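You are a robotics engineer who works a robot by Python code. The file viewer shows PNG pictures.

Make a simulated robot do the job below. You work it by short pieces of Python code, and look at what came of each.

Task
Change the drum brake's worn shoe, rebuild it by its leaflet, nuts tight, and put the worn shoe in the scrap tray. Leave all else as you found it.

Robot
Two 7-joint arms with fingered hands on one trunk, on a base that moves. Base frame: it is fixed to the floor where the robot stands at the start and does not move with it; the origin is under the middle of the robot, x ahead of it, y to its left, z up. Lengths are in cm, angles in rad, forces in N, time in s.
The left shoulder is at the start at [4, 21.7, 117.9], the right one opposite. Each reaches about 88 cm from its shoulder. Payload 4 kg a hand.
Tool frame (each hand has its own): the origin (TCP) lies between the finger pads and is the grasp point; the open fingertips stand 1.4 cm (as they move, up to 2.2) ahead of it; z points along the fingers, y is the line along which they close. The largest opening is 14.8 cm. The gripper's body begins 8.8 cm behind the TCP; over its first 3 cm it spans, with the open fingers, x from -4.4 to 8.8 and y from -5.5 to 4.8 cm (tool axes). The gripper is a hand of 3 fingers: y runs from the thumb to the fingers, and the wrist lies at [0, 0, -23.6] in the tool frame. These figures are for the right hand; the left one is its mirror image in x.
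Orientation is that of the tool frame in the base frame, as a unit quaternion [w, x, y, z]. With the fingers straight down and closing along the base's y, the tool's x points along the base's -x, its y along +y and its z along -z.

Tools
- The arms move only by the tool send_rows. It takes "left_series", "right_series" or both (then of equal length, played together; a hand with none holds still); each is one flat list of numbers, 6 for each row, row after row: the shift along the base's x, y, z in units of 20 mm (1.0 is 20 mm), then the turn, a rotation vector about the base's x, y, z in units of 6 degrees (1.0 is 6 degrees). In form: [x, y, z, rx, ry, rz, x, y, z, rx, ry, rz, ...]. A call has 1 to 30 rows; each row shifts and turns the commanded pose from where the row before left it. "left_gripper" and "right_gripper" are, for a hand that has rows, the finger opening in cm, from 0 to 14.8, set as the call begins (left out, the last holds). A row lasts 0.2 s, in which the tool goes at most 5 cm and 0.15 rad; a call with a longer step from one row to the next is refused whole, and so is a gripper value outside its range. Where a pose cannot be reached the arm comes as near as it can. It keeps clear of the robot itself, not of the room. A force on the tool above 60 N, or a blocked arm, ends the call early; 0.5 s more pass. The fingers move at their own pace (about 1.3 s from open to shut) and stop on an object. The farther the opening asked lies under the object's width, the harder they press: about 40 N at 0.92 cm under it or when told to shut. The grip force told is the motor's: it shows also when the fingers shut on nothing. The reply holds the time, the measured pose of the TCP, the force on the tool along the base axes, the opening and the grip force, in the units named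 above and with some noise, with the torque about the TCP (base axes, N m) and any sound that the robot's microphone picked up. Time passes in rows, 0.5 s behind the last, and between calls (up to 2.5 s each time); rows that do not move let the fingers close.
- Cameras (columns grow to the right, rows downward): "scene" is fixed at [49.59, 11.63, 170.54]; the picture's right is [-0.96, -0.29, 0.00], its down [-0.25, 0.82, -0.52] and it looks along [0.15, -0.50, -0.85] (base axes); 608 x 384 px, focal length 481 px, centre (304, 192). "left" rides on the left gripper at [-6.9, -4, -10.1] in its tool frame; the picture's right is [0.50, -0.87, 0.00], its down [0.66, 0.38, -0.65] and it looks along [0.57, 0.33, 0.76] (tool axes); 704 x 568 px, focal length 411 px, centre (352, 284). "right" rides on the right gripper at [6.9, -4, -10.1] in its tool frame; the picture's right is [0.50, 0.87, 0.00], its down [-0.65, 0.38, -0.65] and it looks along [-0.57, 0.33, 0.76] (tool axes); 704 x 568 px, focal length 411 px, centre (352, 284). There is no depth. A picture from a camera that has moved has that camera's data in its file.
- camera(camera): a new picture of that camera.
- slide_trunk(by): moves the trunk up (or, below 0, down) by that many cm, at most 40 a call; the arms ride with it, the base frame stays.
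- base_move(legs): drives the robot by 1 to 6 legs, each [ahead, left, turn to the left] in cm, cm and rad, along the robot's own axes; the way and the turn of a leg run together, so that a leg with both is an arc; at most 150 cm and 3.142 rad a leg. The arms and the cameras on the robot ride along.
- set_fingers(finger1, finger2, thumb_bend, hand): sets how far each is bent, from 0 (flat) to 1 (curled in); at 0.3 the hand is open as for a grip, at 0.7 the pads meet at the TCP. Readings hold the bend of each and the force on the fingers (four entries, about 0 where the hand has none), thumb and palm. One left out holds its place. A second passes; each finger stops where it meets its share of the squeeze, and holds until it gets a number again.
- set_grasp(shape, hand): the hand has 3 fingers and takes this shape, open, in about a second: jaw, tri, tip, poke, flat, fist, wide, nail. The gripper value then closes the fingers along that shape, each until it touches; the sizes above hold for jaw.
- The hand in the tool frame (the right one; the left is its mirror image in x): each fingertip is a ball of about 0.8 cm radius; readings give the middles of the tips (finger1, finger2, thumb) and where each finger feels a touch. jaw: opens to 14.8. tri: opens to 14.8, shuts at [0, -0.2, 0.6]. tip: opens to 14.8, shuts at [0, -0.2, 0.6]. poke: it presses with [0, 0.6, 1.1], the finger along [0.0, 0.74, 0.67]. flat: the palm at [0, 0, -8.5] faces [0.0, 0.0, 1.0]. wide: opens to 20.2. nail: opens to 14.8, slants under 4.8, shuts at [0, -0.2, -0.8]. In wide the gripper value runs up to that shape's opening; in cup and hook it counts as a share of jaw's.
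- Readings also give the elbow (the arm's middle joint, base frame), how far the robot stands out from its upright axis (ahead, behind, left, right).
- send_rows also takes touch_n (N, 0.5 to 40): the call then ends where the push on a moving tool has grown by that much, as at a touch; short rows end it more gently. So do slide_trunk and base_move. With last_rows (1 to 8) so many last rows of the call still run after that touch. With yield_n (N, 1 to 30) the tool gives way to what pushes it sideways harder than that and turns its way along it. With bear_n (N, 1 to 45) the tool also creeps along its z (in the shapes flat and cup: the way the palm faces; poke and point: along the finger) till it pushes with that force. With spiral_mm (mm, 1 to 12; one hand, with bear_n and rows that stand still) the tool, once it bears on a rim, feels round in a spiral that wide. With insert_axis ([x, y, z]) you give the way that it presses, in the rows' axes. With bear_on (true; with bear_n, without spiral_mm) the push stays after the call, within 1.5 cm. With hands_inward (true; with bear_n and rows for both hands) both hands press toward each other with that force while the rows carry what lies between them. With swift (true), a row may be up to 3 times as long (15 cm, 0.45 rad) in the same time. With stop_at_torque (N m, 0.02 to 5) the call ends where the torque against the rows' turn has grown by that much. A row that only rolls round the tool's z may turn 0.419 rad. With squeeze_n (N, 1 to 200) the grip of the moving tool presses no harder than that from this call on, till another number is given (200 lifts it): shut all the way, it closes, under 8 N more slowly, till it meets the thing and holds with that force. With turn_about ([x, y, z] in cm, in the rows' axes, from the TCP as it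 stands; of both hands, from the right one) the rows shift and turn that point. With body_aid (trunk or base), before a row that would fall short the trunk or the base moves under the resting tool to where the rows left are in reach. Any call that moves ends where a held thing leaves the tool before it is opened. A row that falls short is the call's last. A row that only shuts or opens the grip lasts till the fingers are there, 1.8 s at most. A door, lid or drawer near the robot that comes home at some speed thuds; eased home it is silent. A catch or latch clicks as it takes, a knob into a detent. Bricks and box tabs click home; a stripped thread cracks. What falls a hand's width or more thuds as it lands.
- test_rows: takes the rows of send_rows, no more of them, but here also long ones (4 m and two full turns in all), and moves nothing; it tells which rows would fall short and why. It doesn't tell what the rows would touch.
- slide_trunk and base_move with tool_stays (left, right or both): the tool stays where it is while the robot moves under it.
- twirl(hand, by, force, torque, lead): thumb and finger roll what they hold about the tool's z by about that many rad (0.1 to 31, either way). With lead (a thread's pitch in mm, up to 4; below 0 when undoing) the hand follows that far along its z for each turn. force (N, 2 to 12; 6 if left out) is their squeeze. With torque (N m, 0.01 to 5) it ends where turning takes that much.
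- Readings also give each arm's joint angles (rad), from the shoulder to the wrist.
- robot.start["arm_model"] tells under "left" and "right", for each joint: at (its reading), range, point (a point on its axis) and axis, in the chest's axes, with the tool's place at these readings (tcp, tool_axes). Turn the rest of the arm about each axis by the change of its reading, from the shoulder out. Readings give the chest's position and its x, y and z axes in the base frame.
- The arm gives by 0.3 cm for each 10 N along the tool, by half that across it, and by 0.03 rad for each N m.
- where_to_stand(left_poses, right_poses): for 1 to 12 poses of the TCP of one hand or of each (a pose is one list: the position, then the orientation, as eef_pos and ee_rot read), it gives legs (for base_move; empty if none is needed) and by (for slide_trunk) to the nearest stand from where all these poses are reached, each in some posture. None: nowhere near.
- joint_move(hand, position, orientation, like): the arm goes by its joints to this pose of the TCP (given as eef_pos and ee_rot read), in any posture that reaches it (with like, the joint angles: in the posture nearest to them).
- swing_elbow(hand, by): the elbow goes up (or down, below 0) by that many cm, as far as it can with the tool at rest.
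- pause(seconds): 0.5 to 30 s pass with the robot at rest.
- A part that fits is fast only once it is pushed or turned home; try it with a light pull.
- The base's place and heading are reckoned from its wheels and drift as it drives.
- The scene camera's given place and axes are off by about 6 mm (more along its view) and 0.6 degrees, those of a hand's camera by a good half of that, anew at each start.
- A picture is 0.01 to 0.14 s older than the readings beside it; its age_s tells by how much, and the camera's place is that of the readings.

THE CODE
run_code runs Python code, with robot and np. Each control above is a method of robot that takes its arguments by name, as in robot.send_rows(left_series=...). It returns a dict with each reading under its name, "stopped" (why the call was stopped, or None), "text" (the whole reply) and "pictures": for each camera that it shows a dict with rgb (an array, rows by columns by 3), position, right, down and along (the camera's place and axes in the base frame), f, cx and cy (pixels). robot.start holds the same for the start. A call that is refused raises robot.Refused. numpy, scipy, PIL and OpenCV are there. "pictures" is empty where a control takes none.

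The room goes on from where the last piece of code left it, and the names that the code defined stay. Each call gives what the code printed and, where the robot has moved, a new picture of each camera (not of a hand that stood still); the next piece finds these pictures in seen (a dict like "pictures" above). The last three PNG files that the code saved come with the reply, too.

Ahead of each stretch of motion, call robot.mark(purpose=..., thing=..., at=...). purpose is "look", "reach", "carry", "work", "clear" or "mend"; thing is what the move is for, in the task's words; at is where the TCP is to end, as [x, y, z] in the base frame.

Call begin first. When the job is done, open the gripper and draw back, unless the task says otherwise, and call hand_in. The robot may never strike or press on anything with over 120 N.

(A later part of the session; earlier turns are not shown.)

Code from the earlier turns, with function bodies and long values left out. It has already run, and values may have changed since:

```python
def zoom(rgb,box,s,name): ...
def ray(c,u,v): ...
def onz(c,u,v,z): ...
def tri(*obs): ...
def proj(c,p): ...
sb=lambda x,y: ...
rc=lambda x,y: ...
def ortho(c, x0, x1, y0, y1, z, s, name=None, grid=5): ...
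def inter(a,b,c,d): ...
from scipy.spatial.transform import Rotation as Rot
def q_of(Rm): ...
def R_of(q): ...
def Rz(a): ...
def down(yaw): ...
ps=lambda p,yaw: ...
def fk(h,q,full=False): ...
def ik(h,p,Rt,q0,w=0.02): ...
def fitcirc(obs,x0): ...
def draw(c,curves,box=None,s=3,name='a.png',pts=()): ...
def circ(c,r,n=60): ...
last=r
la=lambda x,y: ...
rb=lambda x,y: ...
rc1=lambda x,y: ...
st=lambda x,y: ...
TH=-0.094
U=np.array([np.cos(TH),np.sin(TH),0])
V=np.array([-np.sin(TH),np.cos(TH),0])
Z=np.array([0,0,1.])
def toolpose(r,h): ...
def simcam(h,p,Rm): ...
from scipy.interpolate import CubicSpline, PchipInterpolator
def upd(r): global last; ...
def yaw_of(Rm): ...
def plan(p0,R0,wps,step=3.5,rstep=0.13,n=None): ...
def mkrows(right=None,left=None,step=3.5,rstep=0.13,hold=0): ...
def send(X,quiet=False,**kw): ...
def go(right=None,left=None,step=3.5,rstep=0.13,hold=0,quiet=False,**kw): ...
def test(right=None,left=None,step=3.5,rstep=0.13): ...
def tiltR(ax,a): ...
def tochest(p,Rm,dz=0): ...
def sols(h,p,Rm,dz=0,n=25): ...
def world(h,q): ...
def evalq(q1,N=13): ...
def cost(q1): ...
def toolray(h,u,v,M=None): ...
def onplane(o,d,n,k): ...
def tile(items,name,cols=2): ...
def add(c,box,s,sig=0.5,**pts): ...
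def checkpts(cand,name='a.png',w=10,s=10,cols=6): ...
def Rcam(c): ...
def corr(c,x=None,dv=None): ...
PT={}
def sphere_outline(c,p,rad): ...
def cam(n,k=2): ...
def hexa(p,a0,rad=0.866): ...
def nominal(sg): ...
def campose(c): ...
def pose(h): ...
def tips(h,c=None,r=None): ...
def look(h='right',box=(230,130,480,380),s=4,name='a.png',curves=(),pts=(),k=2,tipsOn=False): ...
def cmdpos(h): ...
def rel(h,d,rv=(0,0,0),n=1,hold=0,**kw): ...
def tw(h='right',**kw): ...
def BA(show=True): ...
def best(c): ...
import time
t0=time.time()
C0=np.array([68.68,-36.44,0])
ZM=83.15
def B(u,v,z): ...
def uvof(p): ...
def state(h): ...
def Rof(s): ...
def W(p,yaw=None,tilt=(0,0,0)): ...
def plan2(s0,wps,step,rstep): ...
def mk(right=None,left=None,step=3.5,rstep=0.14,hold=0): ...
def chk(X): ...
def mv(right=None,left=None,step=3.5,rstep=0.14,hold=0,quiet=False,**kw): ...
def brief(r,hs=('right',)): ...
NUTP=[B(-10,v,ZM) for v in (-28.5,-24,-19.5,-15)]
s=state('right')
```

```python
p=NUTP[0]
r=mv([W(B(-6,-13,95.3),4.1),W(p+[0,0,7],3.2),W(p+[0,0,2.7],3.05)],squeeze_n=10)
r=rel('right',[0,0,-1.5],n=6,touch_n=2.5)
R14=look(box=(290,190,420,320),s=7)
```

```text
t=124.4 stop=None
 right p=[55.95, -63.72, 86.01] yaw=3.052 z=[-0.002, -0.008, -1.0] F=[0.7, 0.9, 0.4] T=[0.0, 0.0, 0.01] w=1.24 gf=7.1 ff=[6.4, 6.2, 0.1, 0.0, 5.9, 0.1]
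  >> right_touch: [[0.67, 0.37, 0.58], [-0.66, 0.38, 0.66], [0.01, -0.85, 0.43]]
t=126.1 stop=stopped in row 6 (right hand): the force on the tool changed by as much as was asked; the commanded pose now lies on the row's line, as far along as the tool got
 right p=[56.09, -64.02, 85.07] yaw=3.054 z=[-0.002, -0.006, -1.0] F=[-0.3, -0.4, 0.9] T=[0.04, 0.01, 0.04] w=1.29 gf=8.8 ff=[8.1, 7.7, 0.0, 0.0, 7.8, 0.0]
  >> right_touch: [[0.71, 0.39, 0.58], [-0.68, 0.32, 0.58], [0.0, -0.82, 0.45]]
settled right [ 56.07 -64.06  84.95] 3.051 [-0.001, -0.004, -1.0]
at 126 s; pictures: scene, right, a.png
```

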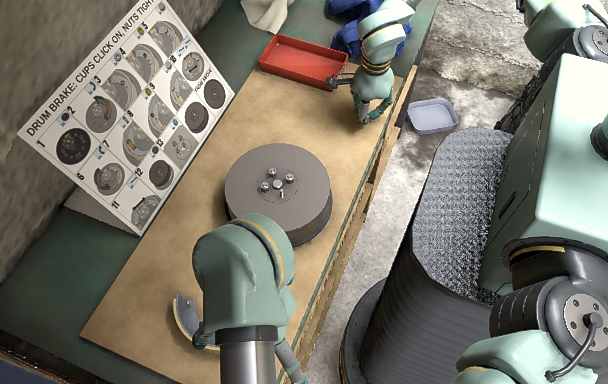

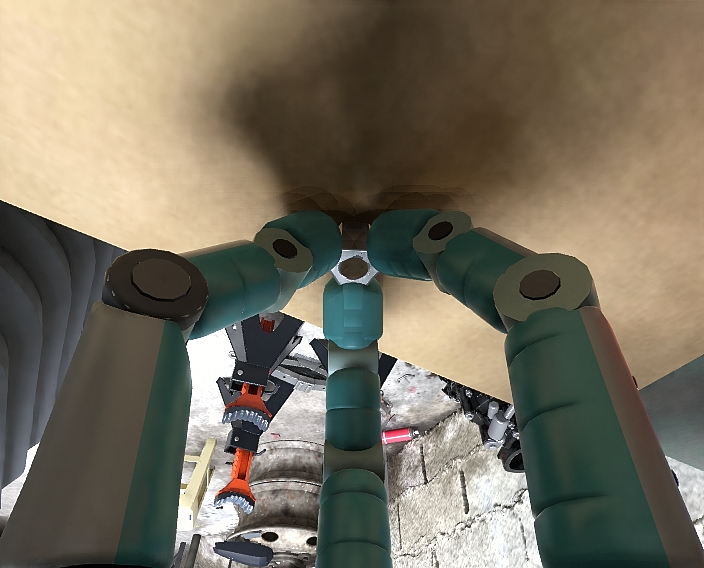

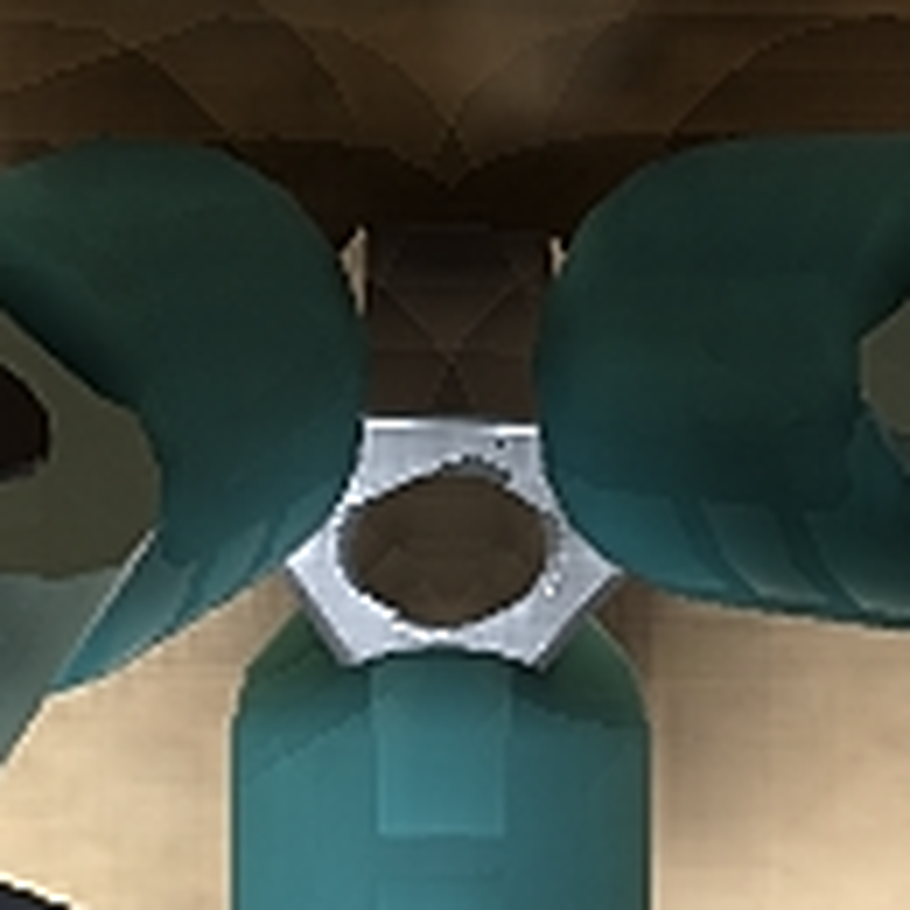

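```python
s=state('right');PARK={'nut1':s.copy()};print(s)
robot.mark(purpose='clear',thing='drum nut',at=list(s[:3]+[0,0,3]))
r=rel('right',[0,0,0],right_gripper=2.2,quiet=True)
n=PT['nNR']
robot.mark(purpose='reach',thing='drum nut',at=[n[0],n[1],92.3])
r=mv([W(s[:3]+[0,0,3]),W(B(-8,-19,94),2.2),W([n[0]-0.3,n[1]-1.5,95.5],1.05),W([n[0],n[1],93.7],0.953)])
R15=look(curves=[hexa(PT[k],TH) for k in ('nNR','nFL','nFR')],tipsOn=True)
```

```text
[ 56.09 -63.86  84.99   3.05  -0.     0.     0.  ]
t=133.0 stop=None
 right p=[66.84, -38.03, 93.75] yaw=0.954 z=[0.001, -0.002, -1.0] F=[0.4, -0.3, 0.3] T=[-0.03, 0.04, 0.0] w=2.3 gf=0.0 ff=[0.0, 0.0, 0.0, 0.0, 0.0, 0.0]
settled right [ 66.76 -37.86  93.73] 0.954 [-0.001, -0.004, -1.0]
at 133 s; pictures: scene, right, a.png
```

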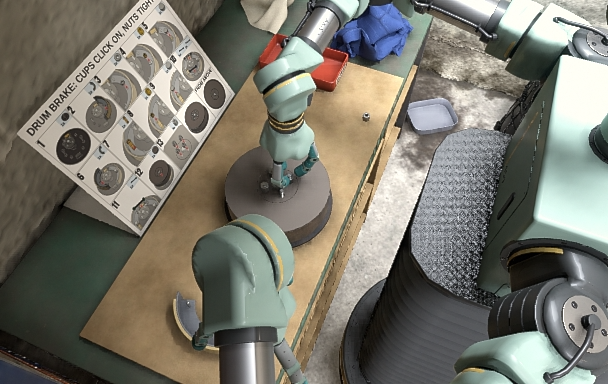

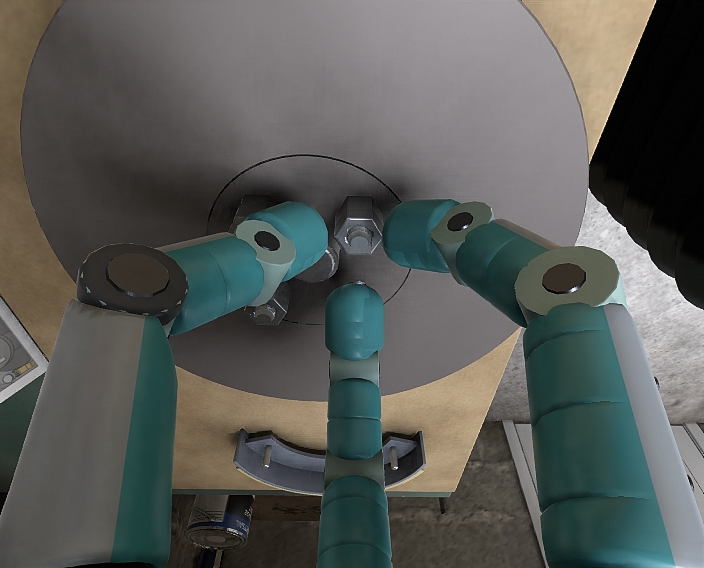

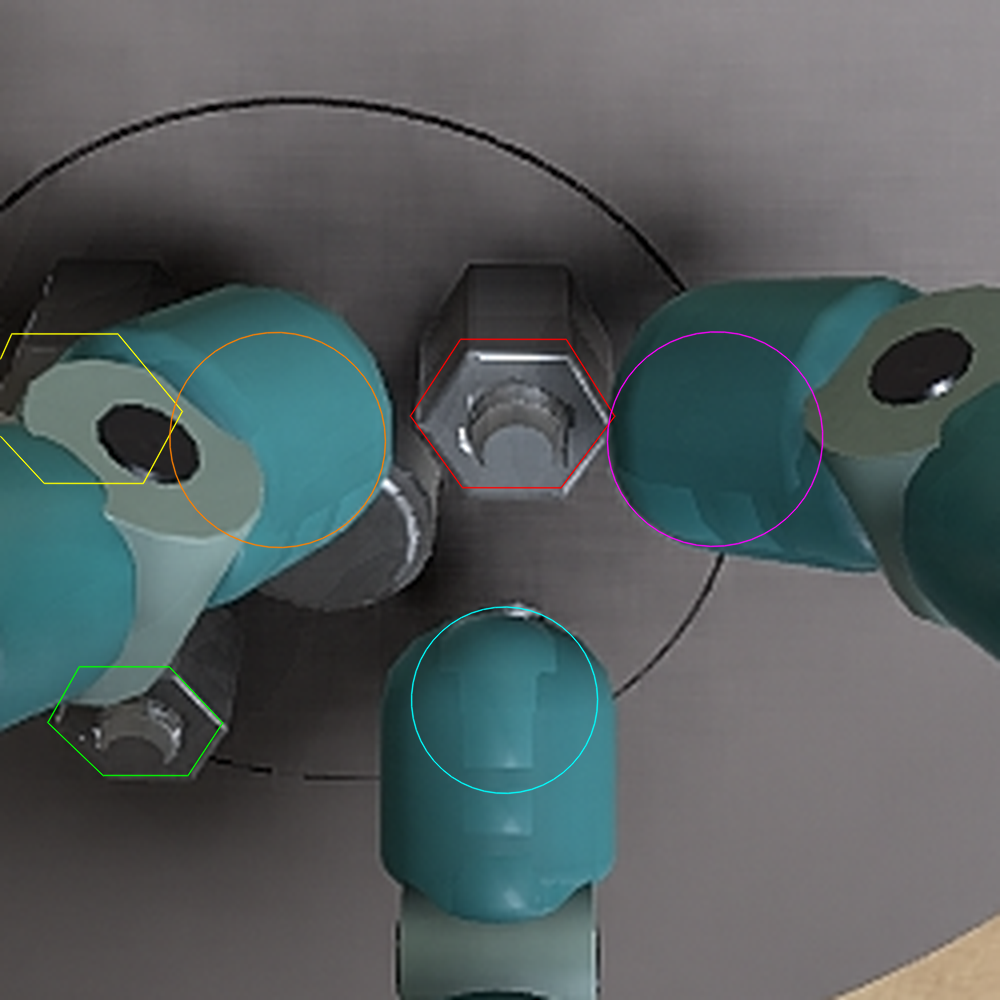

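```python
def offs(c,u,v,z):
    p,Rm=campose(c);q=onz(corr(c),u,v,z);return q-p
d=offs(R15,230+515/4,130+424/4,91.85);print(d)
r=rel('right',[d[0]*.7,d[1]*.7,-1.4],n=3,touch_n=5,right_gripper=2.0)
if not r['stopped']:
    robot.mark(purpose='work',thing='drum nut',at=[n[0],n[1],93])
    r=tw(by=-24,force=10,lead=-1.25)
R16=look(box=(290,190,420,320),s=7)
```

```text
[-0.11 -0.15 -1.88]
t=134.4 stop=stopped in row 3 (right hand): the force on the tool changed by as much as was asked; the commanded pose now lies on the row's line, as far along as the tool got
 right p=[66.55, -38.11, 92.7] yaw=0.953 z=[-0.001, -0.003, -1.0] F=[-0.2, 1.0, -0.7] T=[0.04, -0.02, 0.01] w=1.95 gf=0.1 ff=[0.0, 0.0, 0.0, 0.0, 0.1, 0.0]
settled right [ 66.64 -37.96  92.59] 0.953 [-0.001, -0.002, -1.0]
at 134 s; pictures: scene, right, a.png
```

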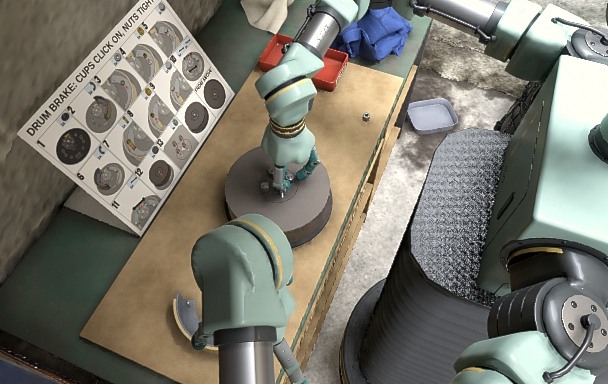

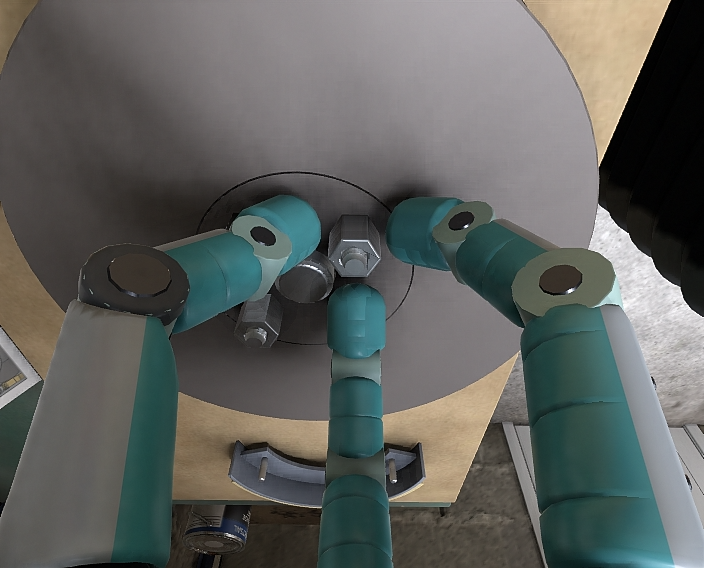

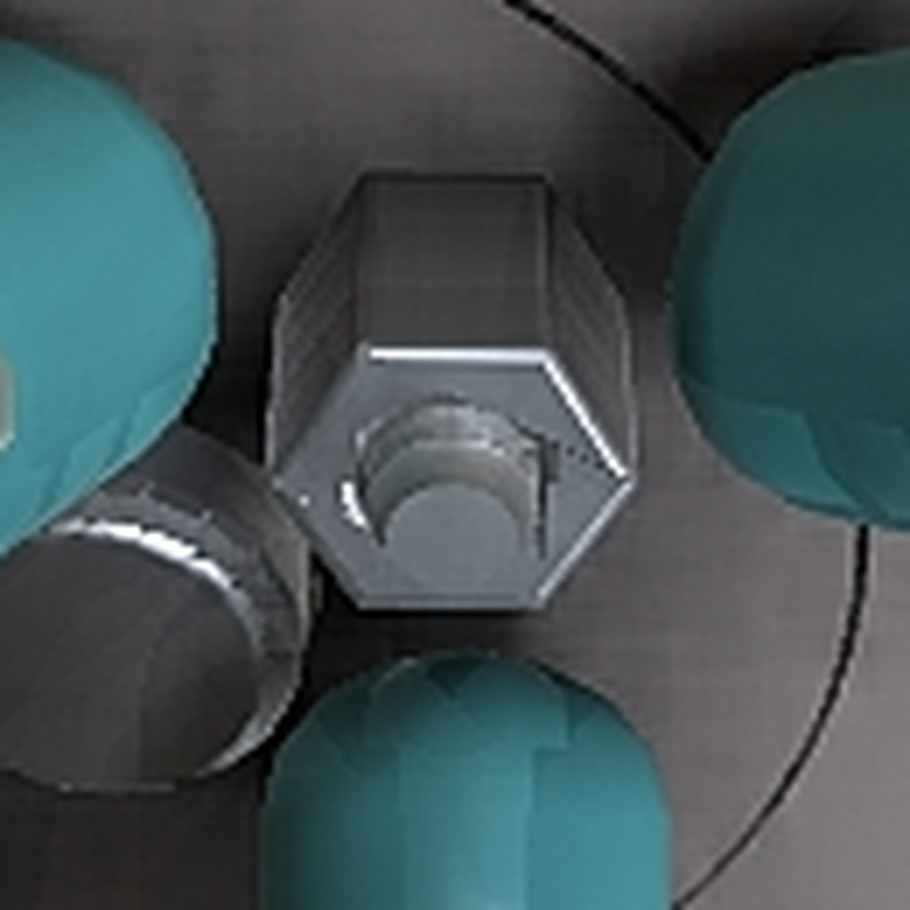

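```python
s=state('right');print(s)
robot.mark(purpose='reach',thing='drum nut',at=[n[0],n[1],92.3])
X=np.array([[0]*6,[0,0,(92.3-s[2])/2,0,0,0]])
r=send({'right':X},right_gripper=1.65)
robot.mark(purpose='work',thing='drum nut',at=[n[0],n[1],93])
r=tw(by=-24,force=10,lead=-1.25)
R16=look(box=(290,190,420,320),s=7)
```

```text
[ 66.55 -38.1   92.7    0.95  -0.     0.     0.  ]
t=135.3 stop=None
 right p=[66.75, -37.96, 92.24] yaw=0.953 z=[0.0, -0.004, -1.0] F=[-0.1, 0.3, 1.3] T=[0.0, 0.01, -0.01] w=1.61 gf=0.0 ff=[0.1, 0.7, 0.0, 0.0, 0.1, 0.0]
  >> right_touch: [-, [-2.89, 1.58, 0.12], -]
t=199.9 stop=None
 right p=[66.56, -37.97, 92.66] yaw=-1.146 z=[0.011, 0.01, -1.0] F=[-0.4, -0.6, -0.1] T=[0.0, -0.04, -0.02] w=1.82 gf=0.1 ff=[0.0, 0.0, 0.0, 0.0, 0.0, 0.1]
  >> right_mean force: [-0.1, -0.33, -0.22]
  >> fingers rolled: -16.755
  >> strokes: 6
[[1.61, 0.92, 0.66], [-1.53, 0.94, 0.56], [-0.02, -1.66, 0.59]]
settled right [ 66.67 -37.87  92.6 ] -1.143 [0.01, 0.011, -1.0]
at 200 s; pictures: scene, right, a.png
```

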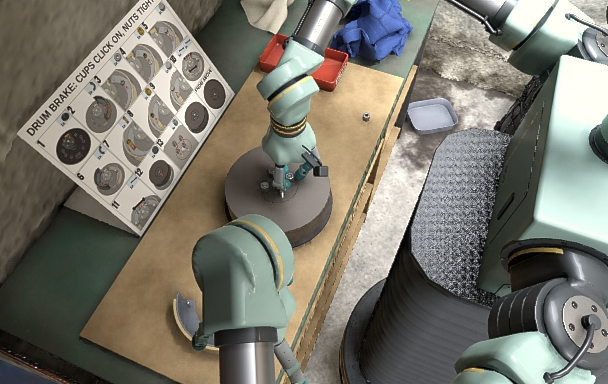

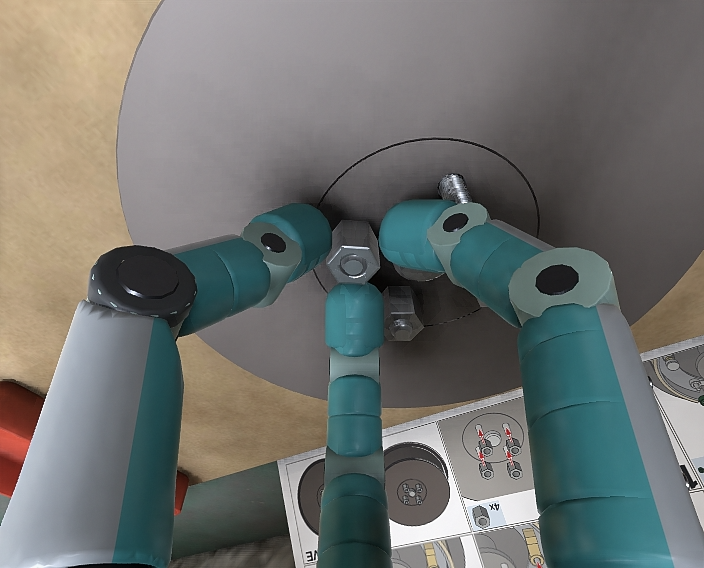

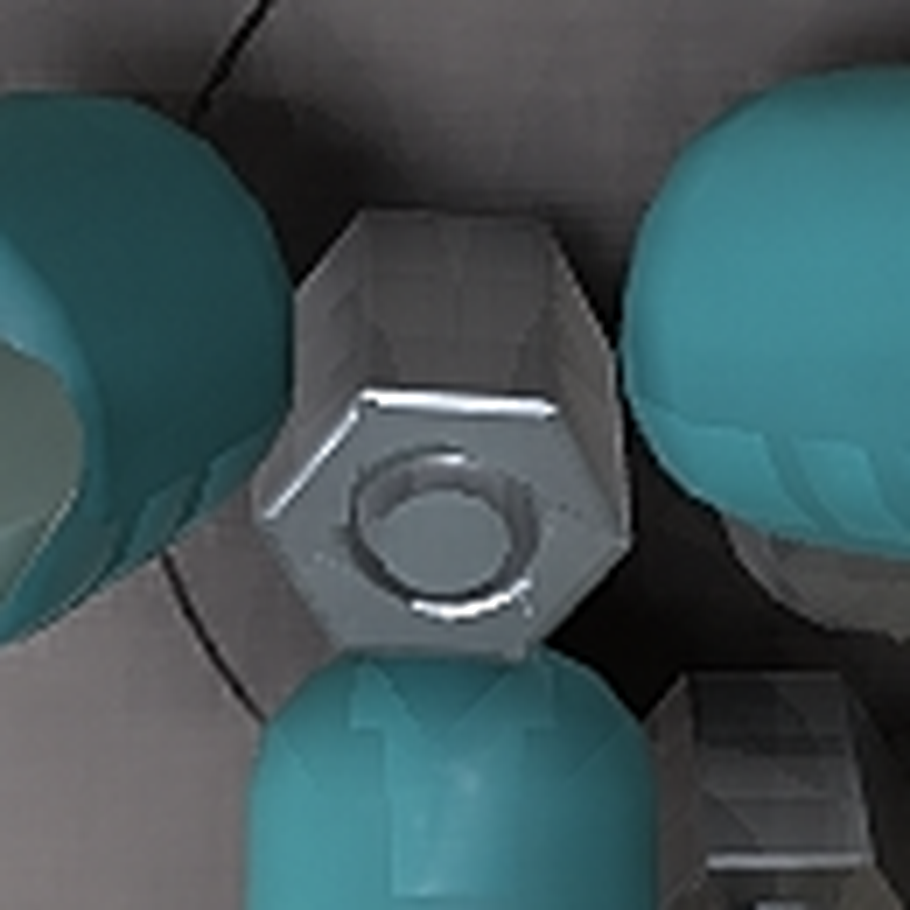

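```python
r=tw(by=-9,force=8,lead=-1.25)
R16=look(box=(290,190,420,320),s=7)
```

```text
t=217.4 stop=it has come off its thread and is still held
 right p=[66.71, -38.1, 93.07] yaw=-1.145 z=[0.005, 0.008, -1.0] F=[-0.1, 0.3, -0.5] T=[-0.02, 0.0, -0.03] w=1.33 gf=7.8 ff=[7.2, 6.6, 0.1, 0.0, 7.4, 0.0]
  >> right_touch: [[0.71, 0.39, 0.53], [-0.62, 0.46, 0.47], [-0.06, -0.64, 0.53]]
  >> fingers rolled: -3.142
  >> strokes: 2
[[1.18, 0.63, 0.48], [-1.09, 0.72, 0.5], [0.05, -1.27, 0.52]]
settled right [ 66.68 -37.98  93.07] -1.146 [0.006, 0.01, -1.0]
at 217 s; pictures: scene, right, a.png
```

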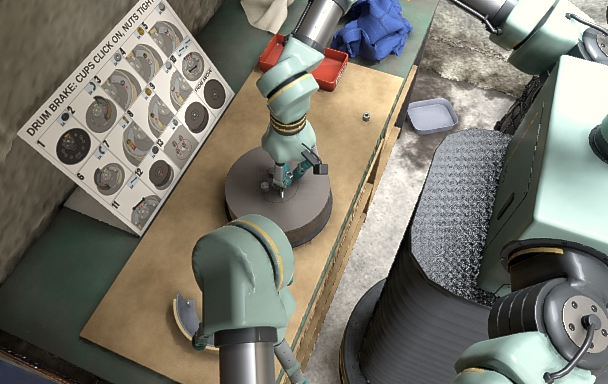

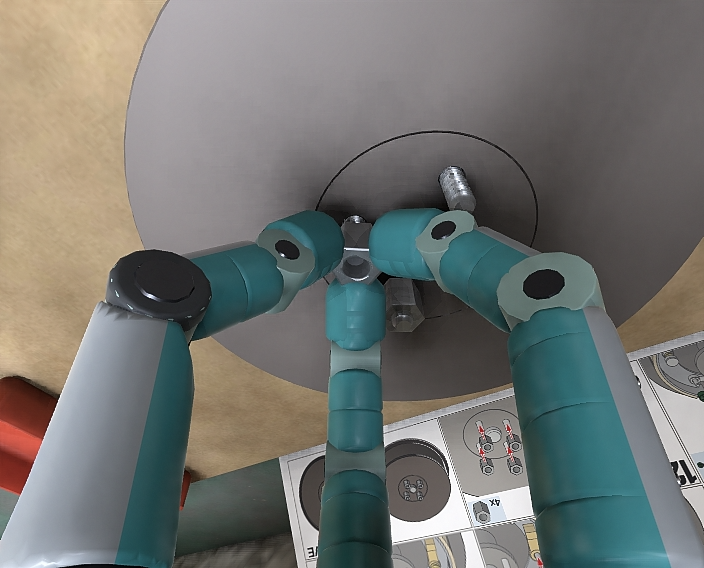

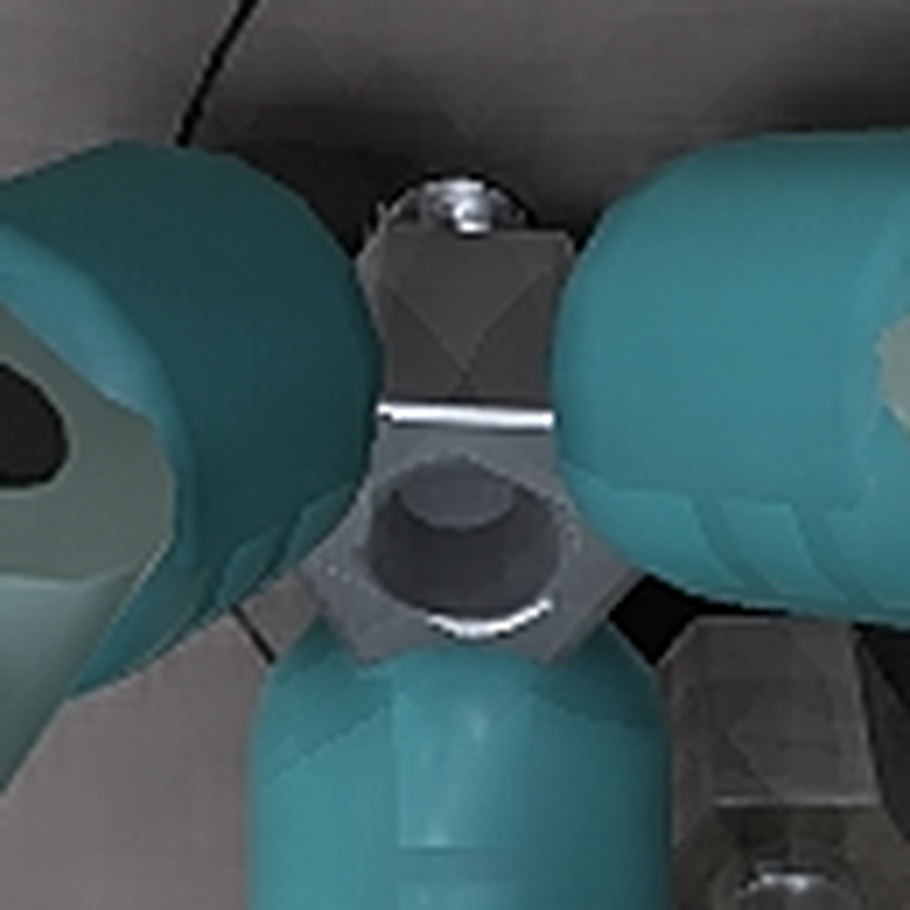

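```python
def park_nut(i,yaw_end):
    s=state('right');p=NUTP[i];q=uvof(p)
    robot.mark(purpose='carry',thing='drum nut',at=list(p+[0,0,1.8]))
    r=mv([W(s[:3]+[0,0,2.2])],step=1.1,squeeze_n=10,quiet=True)
    assert r['right_gripper_force']>3 and r['right_grip_width']>1.0,r['text']
    dy=yaw_end-s[3]
    r=mv([W(B(-7,-12.5,95.3),s[3]+dy*.55),W(p+[0,0,7],s[3]+dy*.92),W(p+[0,0,2.6],yaw_end)],quiet=True)
    r=rel('right',[0,0,-1.25],n=5,touch_n=2.5)
    assert r['stopped']
    s=state('right');PARK['nut%d'%(i+1)]=s.copy();print(s)
    robot.mark(purpose='clear',thing='drum nut',at=list(s[:3]+[0,0,3]))
    r=rel('right',[0,0,0],right_gripper=1.95,quiet=True)
    return s
def to_nut(k,yaw,s):
    n=PT[k];robot.mark(purpose='reach',thing='drum nut',at=[n[0],n[1],92.3]);dy=yaw-s[3]
    r=mv([W(s[:3]+[0,0,3]),W(B(-8,-15.5,94),s[3]+dy*.45),W([n[0]-0.6,n[1]-1.5,95.5],s[3]+dy*.95),W([n[0],n[1],93.7],yaw)])
s=park_nut(1,2.9)
to_nut('nFR',0.778,s)
R17=look(curves=[hexa(PT[k],TH) for k in ('nFR','nFL')],tipsOn=True)
```

```text
t=225.2 stop=stopped in row 5 (right hand): the force on the tool changed by as much as was asked; the commanded pose now lies on the row's line, as far along as the tool got
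 right p=[56.51, -59.34, 84.97] yaw=2.905 z=[-0.003, -0.008, -1.0] F=[0.0, -0.5, 2.1] T=[0.02, -0.01, -0.01] w=1.14 gf=9.9 ff=[8.7, 9.5, 0.1, 0.1, 9.5, 0.0]
  >> right_touch: [[0.67, 0.49, 0.43], [-0.61, 0.38, 0.52], [-0.03, -0.67, 0.57]]
[ 56.52 -59.4   84.98   2.9   -0.01   0.     0.  ]
t=232.1 stop=None
 right p=[70.31, -38.36, 93.61] yaw=0.780 z=[-0.004, -0.01, -1.0] F=[-0.2, 0.4, 0.2] T=[0.01, 0.04, 0.0] w=1.84 gf=0.1 ff=[0.0, 0.1, 0.0, 0.0, 0.1, 0.0]
settled right [ 70.41 -38.33  93.69] 0.782 [-0.003, -0.008, -1.0]
at 232 s; pictures: scene, right, a.png
```

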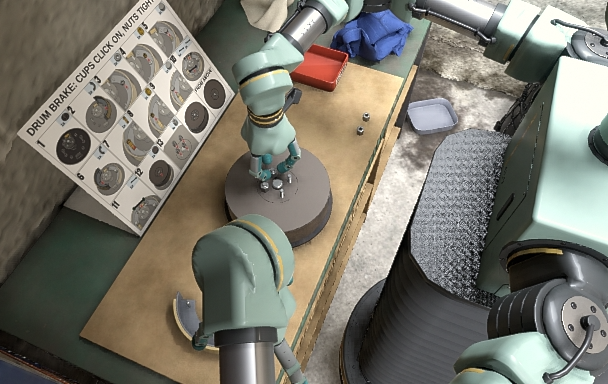

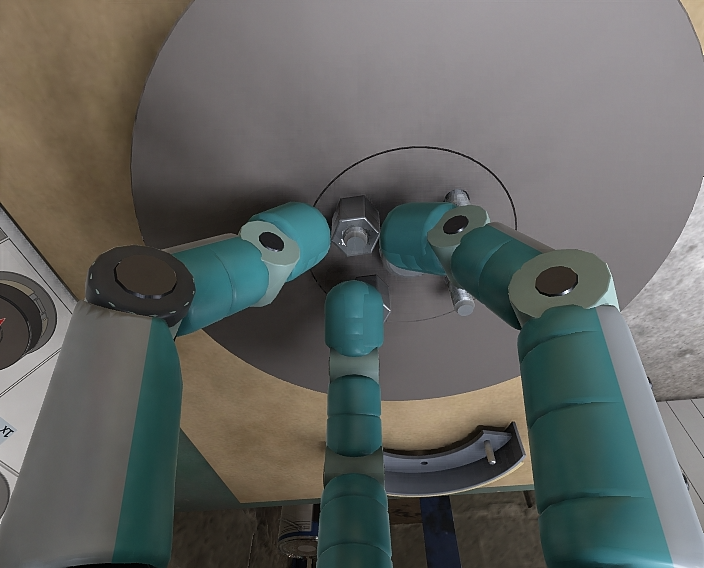

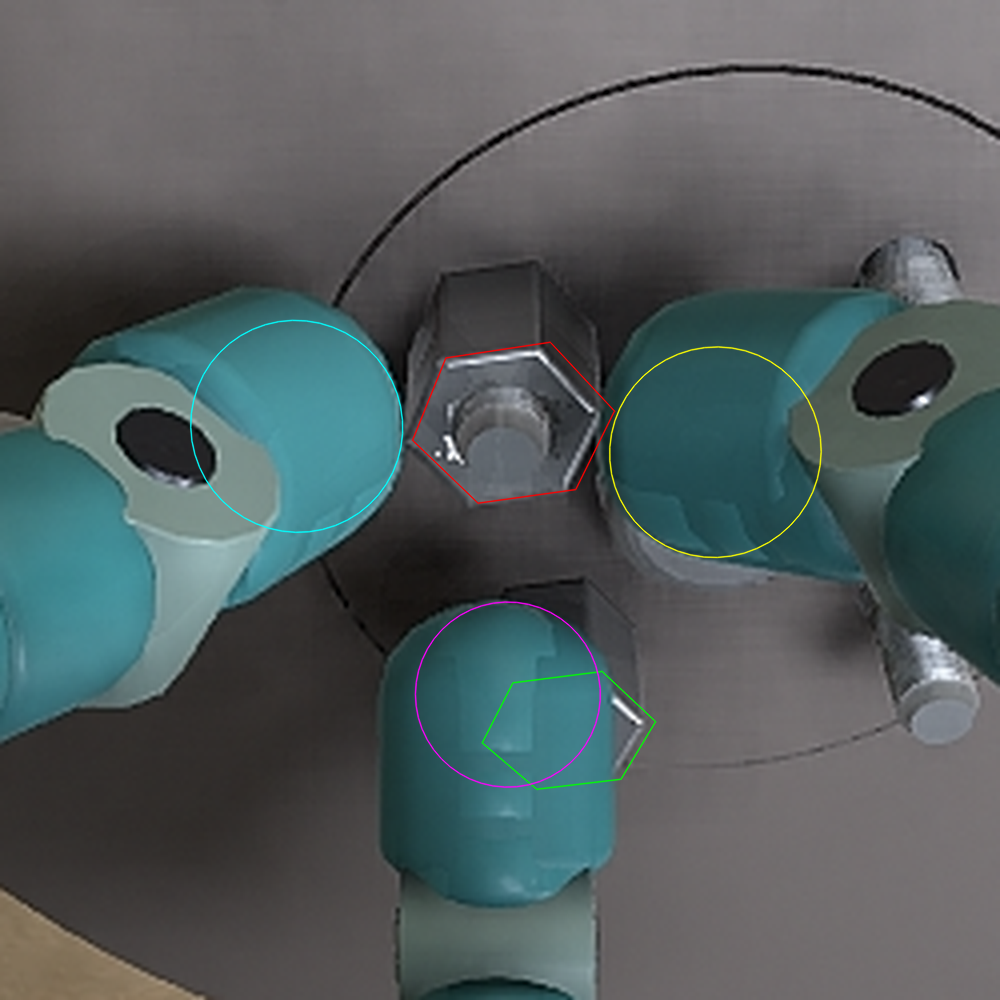

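```python
def undo(c,u,v):
    d=offs(c,u,v,91.85);print(d);s=state('right')
    r=rel('right',[d[0]*.7,d[1]*.7,92.3-s[2]],n=3,touch_n=8)
    if r['stopped']: return r
    robot.mark(purpose='work',thing='drum nut',at=[s[0],s[1],93])
    r=tw(by=-24,force=10,lead=-1.25)
    if not r['stopped']: r=tw(by=-9,force=8,lead=-1.25)
    return r
r=undo(R17,230+506/4,130+427/4)
R18=look(box=(290,190,420,320),s=7)
```

```text
[-0.06 -0.15 -1.84]
t=233.2 stop=None
 right p=[70.36, -38.54, 92.22] yaw=0.780 z=[-0.003, -0.01, -1.0] F=[0.0, 0.7, 0.2] T=[-0.02, -0.01, -0.01] w=1.84 gf=0.1 ff=[0.0, 0.6, 0.0, 0.1, 0.0, 0.1]
  >> right_touch: [-, [-2.67, 1.6, 0.52], -]
t=298.1 stop=None
 right p=[70.25, -38.41, 92.5] yaw=-1.327 z=[0.002, -0.001, -1.0] F=[0.5, -0.1, -1.0] T=[0.03, -0.01, 0.0] w=1.65 gf=0.1 ff=[0.0, 0.0, 0.0, 0.0, 0.0, 0.0]
  >> right_mean force: [0.23, -0.49, -0.19]
  >> fingers rolled: -16.755
  >> strokes: 6
[[1.41, 0.77, 0.44], [-1.44, 0.79, 0.51], [0.0, -1.55, 0.53]]
t=314.9 stop=it has come off its thread and is still held
 right p=[70.18, -38.45, 92.98] yaw=-1.324 z=[0.002, -0.004, -1.0] F=[-0.9, -0.9, 0.1] T=[-0.01, -0.01, 0.02] w=1.3 gf=5.6 ff=[4.7, 4.8, 0.0, 0.0, 4.5, 0.0]
  >> right_touch: [[0.72, 0.25, 0.57], [-0.71, 0.41, 0.56], [0.05, -0.76, 0.45]]
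  >> fingers rolled: -3.142
  >> strokes: 2
[[1.21, 0.63, 0.49], [-1.21, 0.64, 0.63], [0.03, -1.41, 0.53]]
settled right [ 70.18 -38.48  93.1 ] -1.324 [0.003, -0.002, -1.0]
at 315 s; pictures: scene, right, a.png
```

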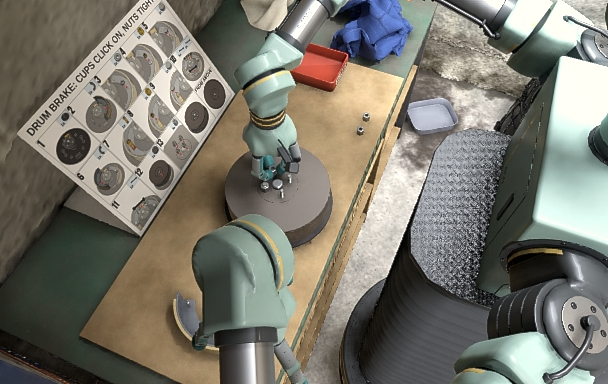

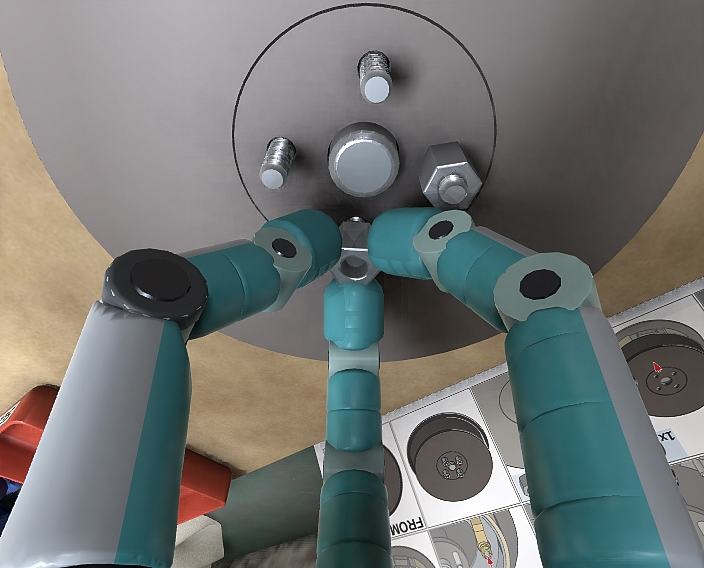

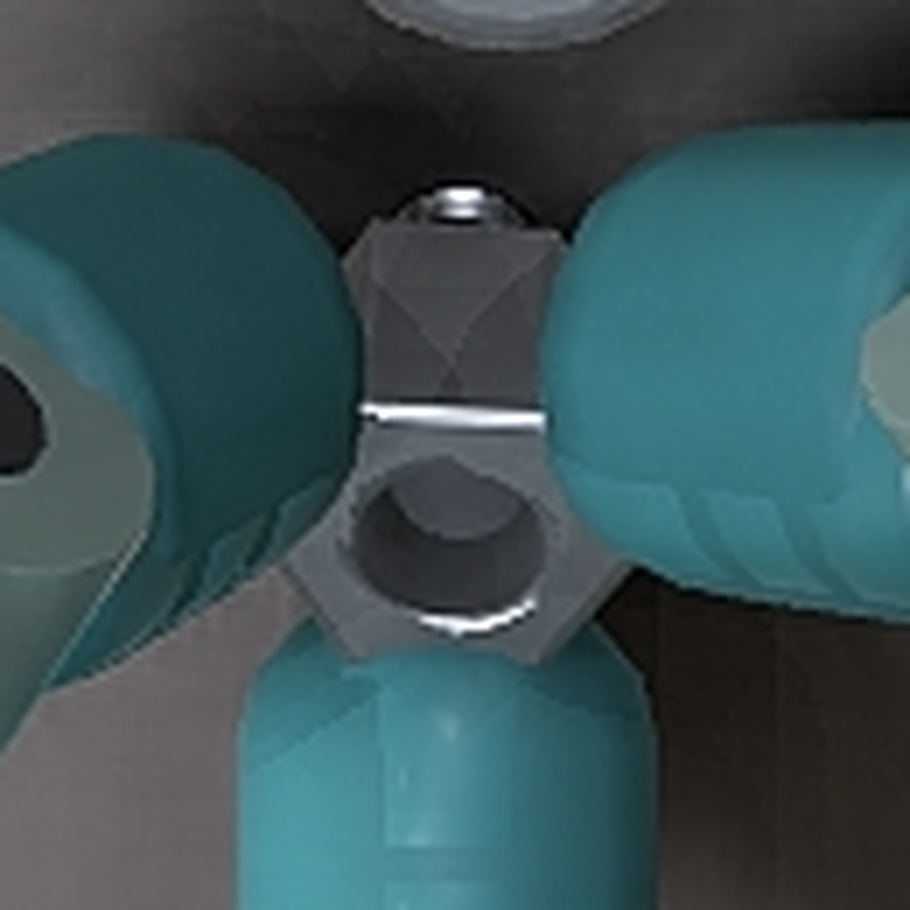

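```python
add(R18,(0,0),1,0.8,sNL=(376.5,88.5),sNR=(272,179),sFL=(453,193.5),hub=(363.5,166))
s=park_nut(2,3.2)
to_nut('nFL',1.998,s)
R19=look(curves=[hexa(PT[k],TH) for k in ('nFL',)],tipsOn=True)
```

```text
t=321.7 stop=stopped in row 5 (right hand): the force on the tool changed by as much as was asked; the commanded pose now lies on the row's line, as far along as the tool got
 right p=[56.92, -54.93, 85.07] yaw=-3.078 z=[0.0, -0.004, -1.0] F=[0.5, -0.6, 1.7] T=[-0.01, 0.0, 0.0] w=1.36 gf=8.5 ff=[7.5, 7.4, 0.0, 0.0, 6.5, 0.1]
  >> right_touch: [[0.57, 0.35, 0.64], [-0.65, 0.41, 0.56], [0.06, -0.69, 0.52]]
[ 56.89 -54.82  84.97   3.2   -0.     0.     0.  ]
t=327.0 stop=None
 right p=[70.68, -34.93, 93.82] yaw=1.996 z=[0.001, -0.003, -1.0] F=[0.5, 0.3, -0.3] T=[0.0, -0.04, 0.04] w=2.01 gf=0.1 ff=[0.0, 0.1, 0.1, 0.0, 0.0, 0.0]
settled right [ 70.54 -34.82  93.76] 1.996 [0.001, -0.003, -1.0]
at 327 s; pictures: scene, right, a.png
```

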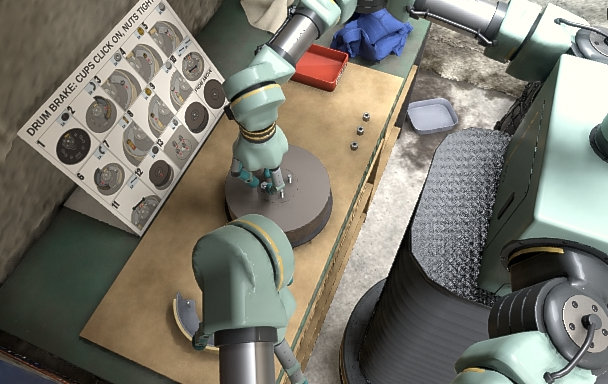

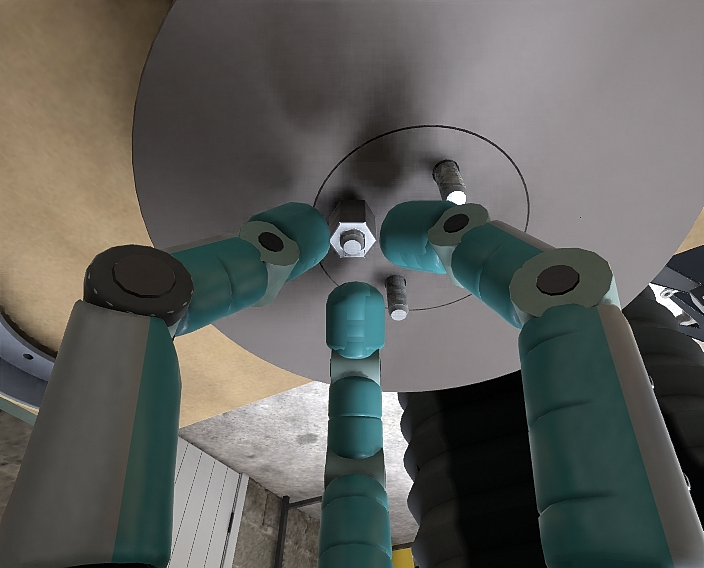

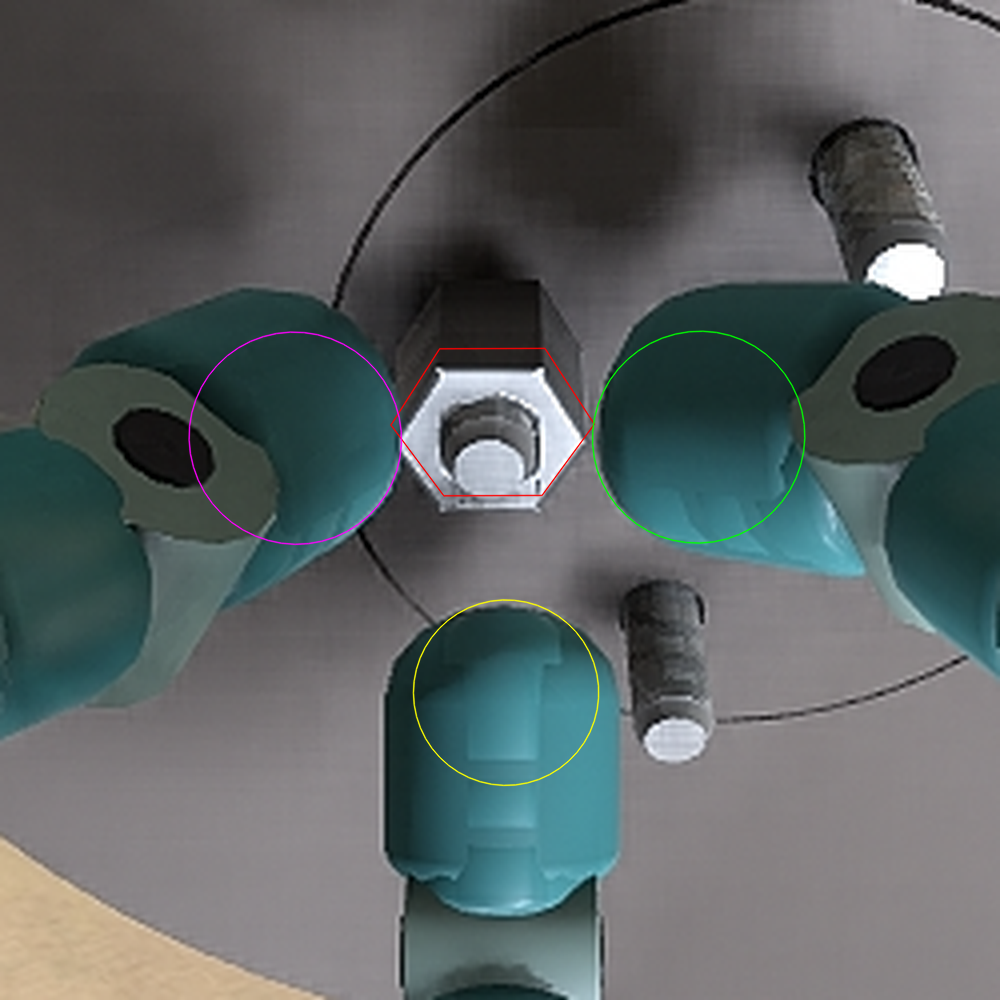

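```python
add(R19,(230,130),4,nFL=(491,439),sFL=(490,468),sFR=(906,272),sNL=(674,739))
add(R17,(230,130),4,nFR=(506,427),sFR=(503,457),sNL=(941,721))
add(R15,(230,130),4,nNR=(515,424),sNR=(515,452))
r=undo(R19,230+491/4,130+436/4)
R20=look(box=(290,190,420,320),s=7)
BA(['nNL','nNR','nFL','nFR','sNL','sNR','sFL','sFR','hub','b1','t1','mNL'])
```

```text
[ 0.06  0.08 -1.91]
t=328.1 stop=None
 right p=[70.81, -34.69, 92.42] yaw=1.996 z=[0.001, -0.003, -1.0] F=[-0.4, 0.0, 0.2] T=[-0.01, 0.01, 0.01] w=2.01 gf=0.0 ff=[0.8, 0.1, 0.1, 0.1, 0.0, 0.1]
  >> right_touch: [[2.89, 1.82, 0.2], -, -]
t=393.1 stop=None
 right p=[70.74, -34.73, 92.47] yaw=-1.334 z=[0.01, -0.01, -1.0] F=[-0.4, -0.3, 0.4] T=[0.0, 0.04, 0.0] w=2.05 gf=0.0 ff=[0.1, 0.1, 0.0, 0.0, 0.1, 0.1]
  >> right_mean force: [0.0, 0.26, -0.43]
  >> fingers rolled: -15.533
  >> strokes: 6
[[1.49, 0.83, 0.63], [-1.52, 0.9, 0.6], [-0.03, -1.82, 0.6]]
t=423.7 stop=it has come off its thread and is still held
 right p=[70.64, -34.72, 93.19] yaw=-1.338 z=[0.007, -0.008, -1.0] F=[-0.8, 0.6, -1.3] T=[0.0, 0.01, -0.03] w=1.18 gf=7.8 ff=[7.8, 7.2, 0.1, 0.0, 7.6, 0.1]
  >> right_touch: [[0.59, 0.33, 0.66], [-0.69, 0.43, 0.63], [0.02, -0.7, 0.48]]
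  >> fingers rolled: -6.283
  >> strokes: 3
[[1.09, 0.7, 0.57], [-1.16, 0.69, 0.63], [0.01, -1.22, 0.42]]
settled right [ 70.65 -34.8   93.18] -1.339 [0.006, -0.007, -1.0]
cost 33.2 n 100 drift [ 0.13 -0.6   0.  ]
right [-0.05 -0.34  0.23] [ 0.03 -0.16 -0.  ] sd [0.04 0.12 0.13] [0.13 0.12 0.15]
left [-0.4  -0.03 -0.03] [ 0.12 -0.3  -0.14] sd [0.17 0.19 0.18] [0.29 0.27 0.26]
scene [ 0.43 -0.65  0.5 ] [0.07 0.42 0.62] sd [0.54 0.47 0.55] [0.28 0.33 0.21]
b1 [ 66.53 -35.08  90.35] [0.04 0.04 0.2 ]
hub [ 68.65 -36.4   91.01] [0.04 0.04 0.2 ]
mNL [58.91  3.81 83.2 ] [0.14 0.21 0.34]
nFL [ 70.64 -34.8   91.82] [0.04 0.03 0.19]
nFR [ 70.24 -38.44  91.83] [0.04 0.04 0.19]
nNL [ 67.02 -34.39  91.85] [0.04 0.04 0.19]
nNR [ 66.62 -38.03  91.79] [0.03 0.04 0.19]
sFL [ 70.64 -34.82  92.25] [0.04 0.03 0.19]
sFR [ 70.25 -38.44  92.22] [0.03 0.04 0.19]
sNL [ 67.02 -34.4   92.25] [0.03 0.03 0.19]
sNR [ 66.62 -38.04  92.25] [0.03 0.04 0.19]
t1 [ 66.52 -35.07  91.87] [0.04 0.04 0.2 ]
at 424 s; pictures: scene, right, a.png
```

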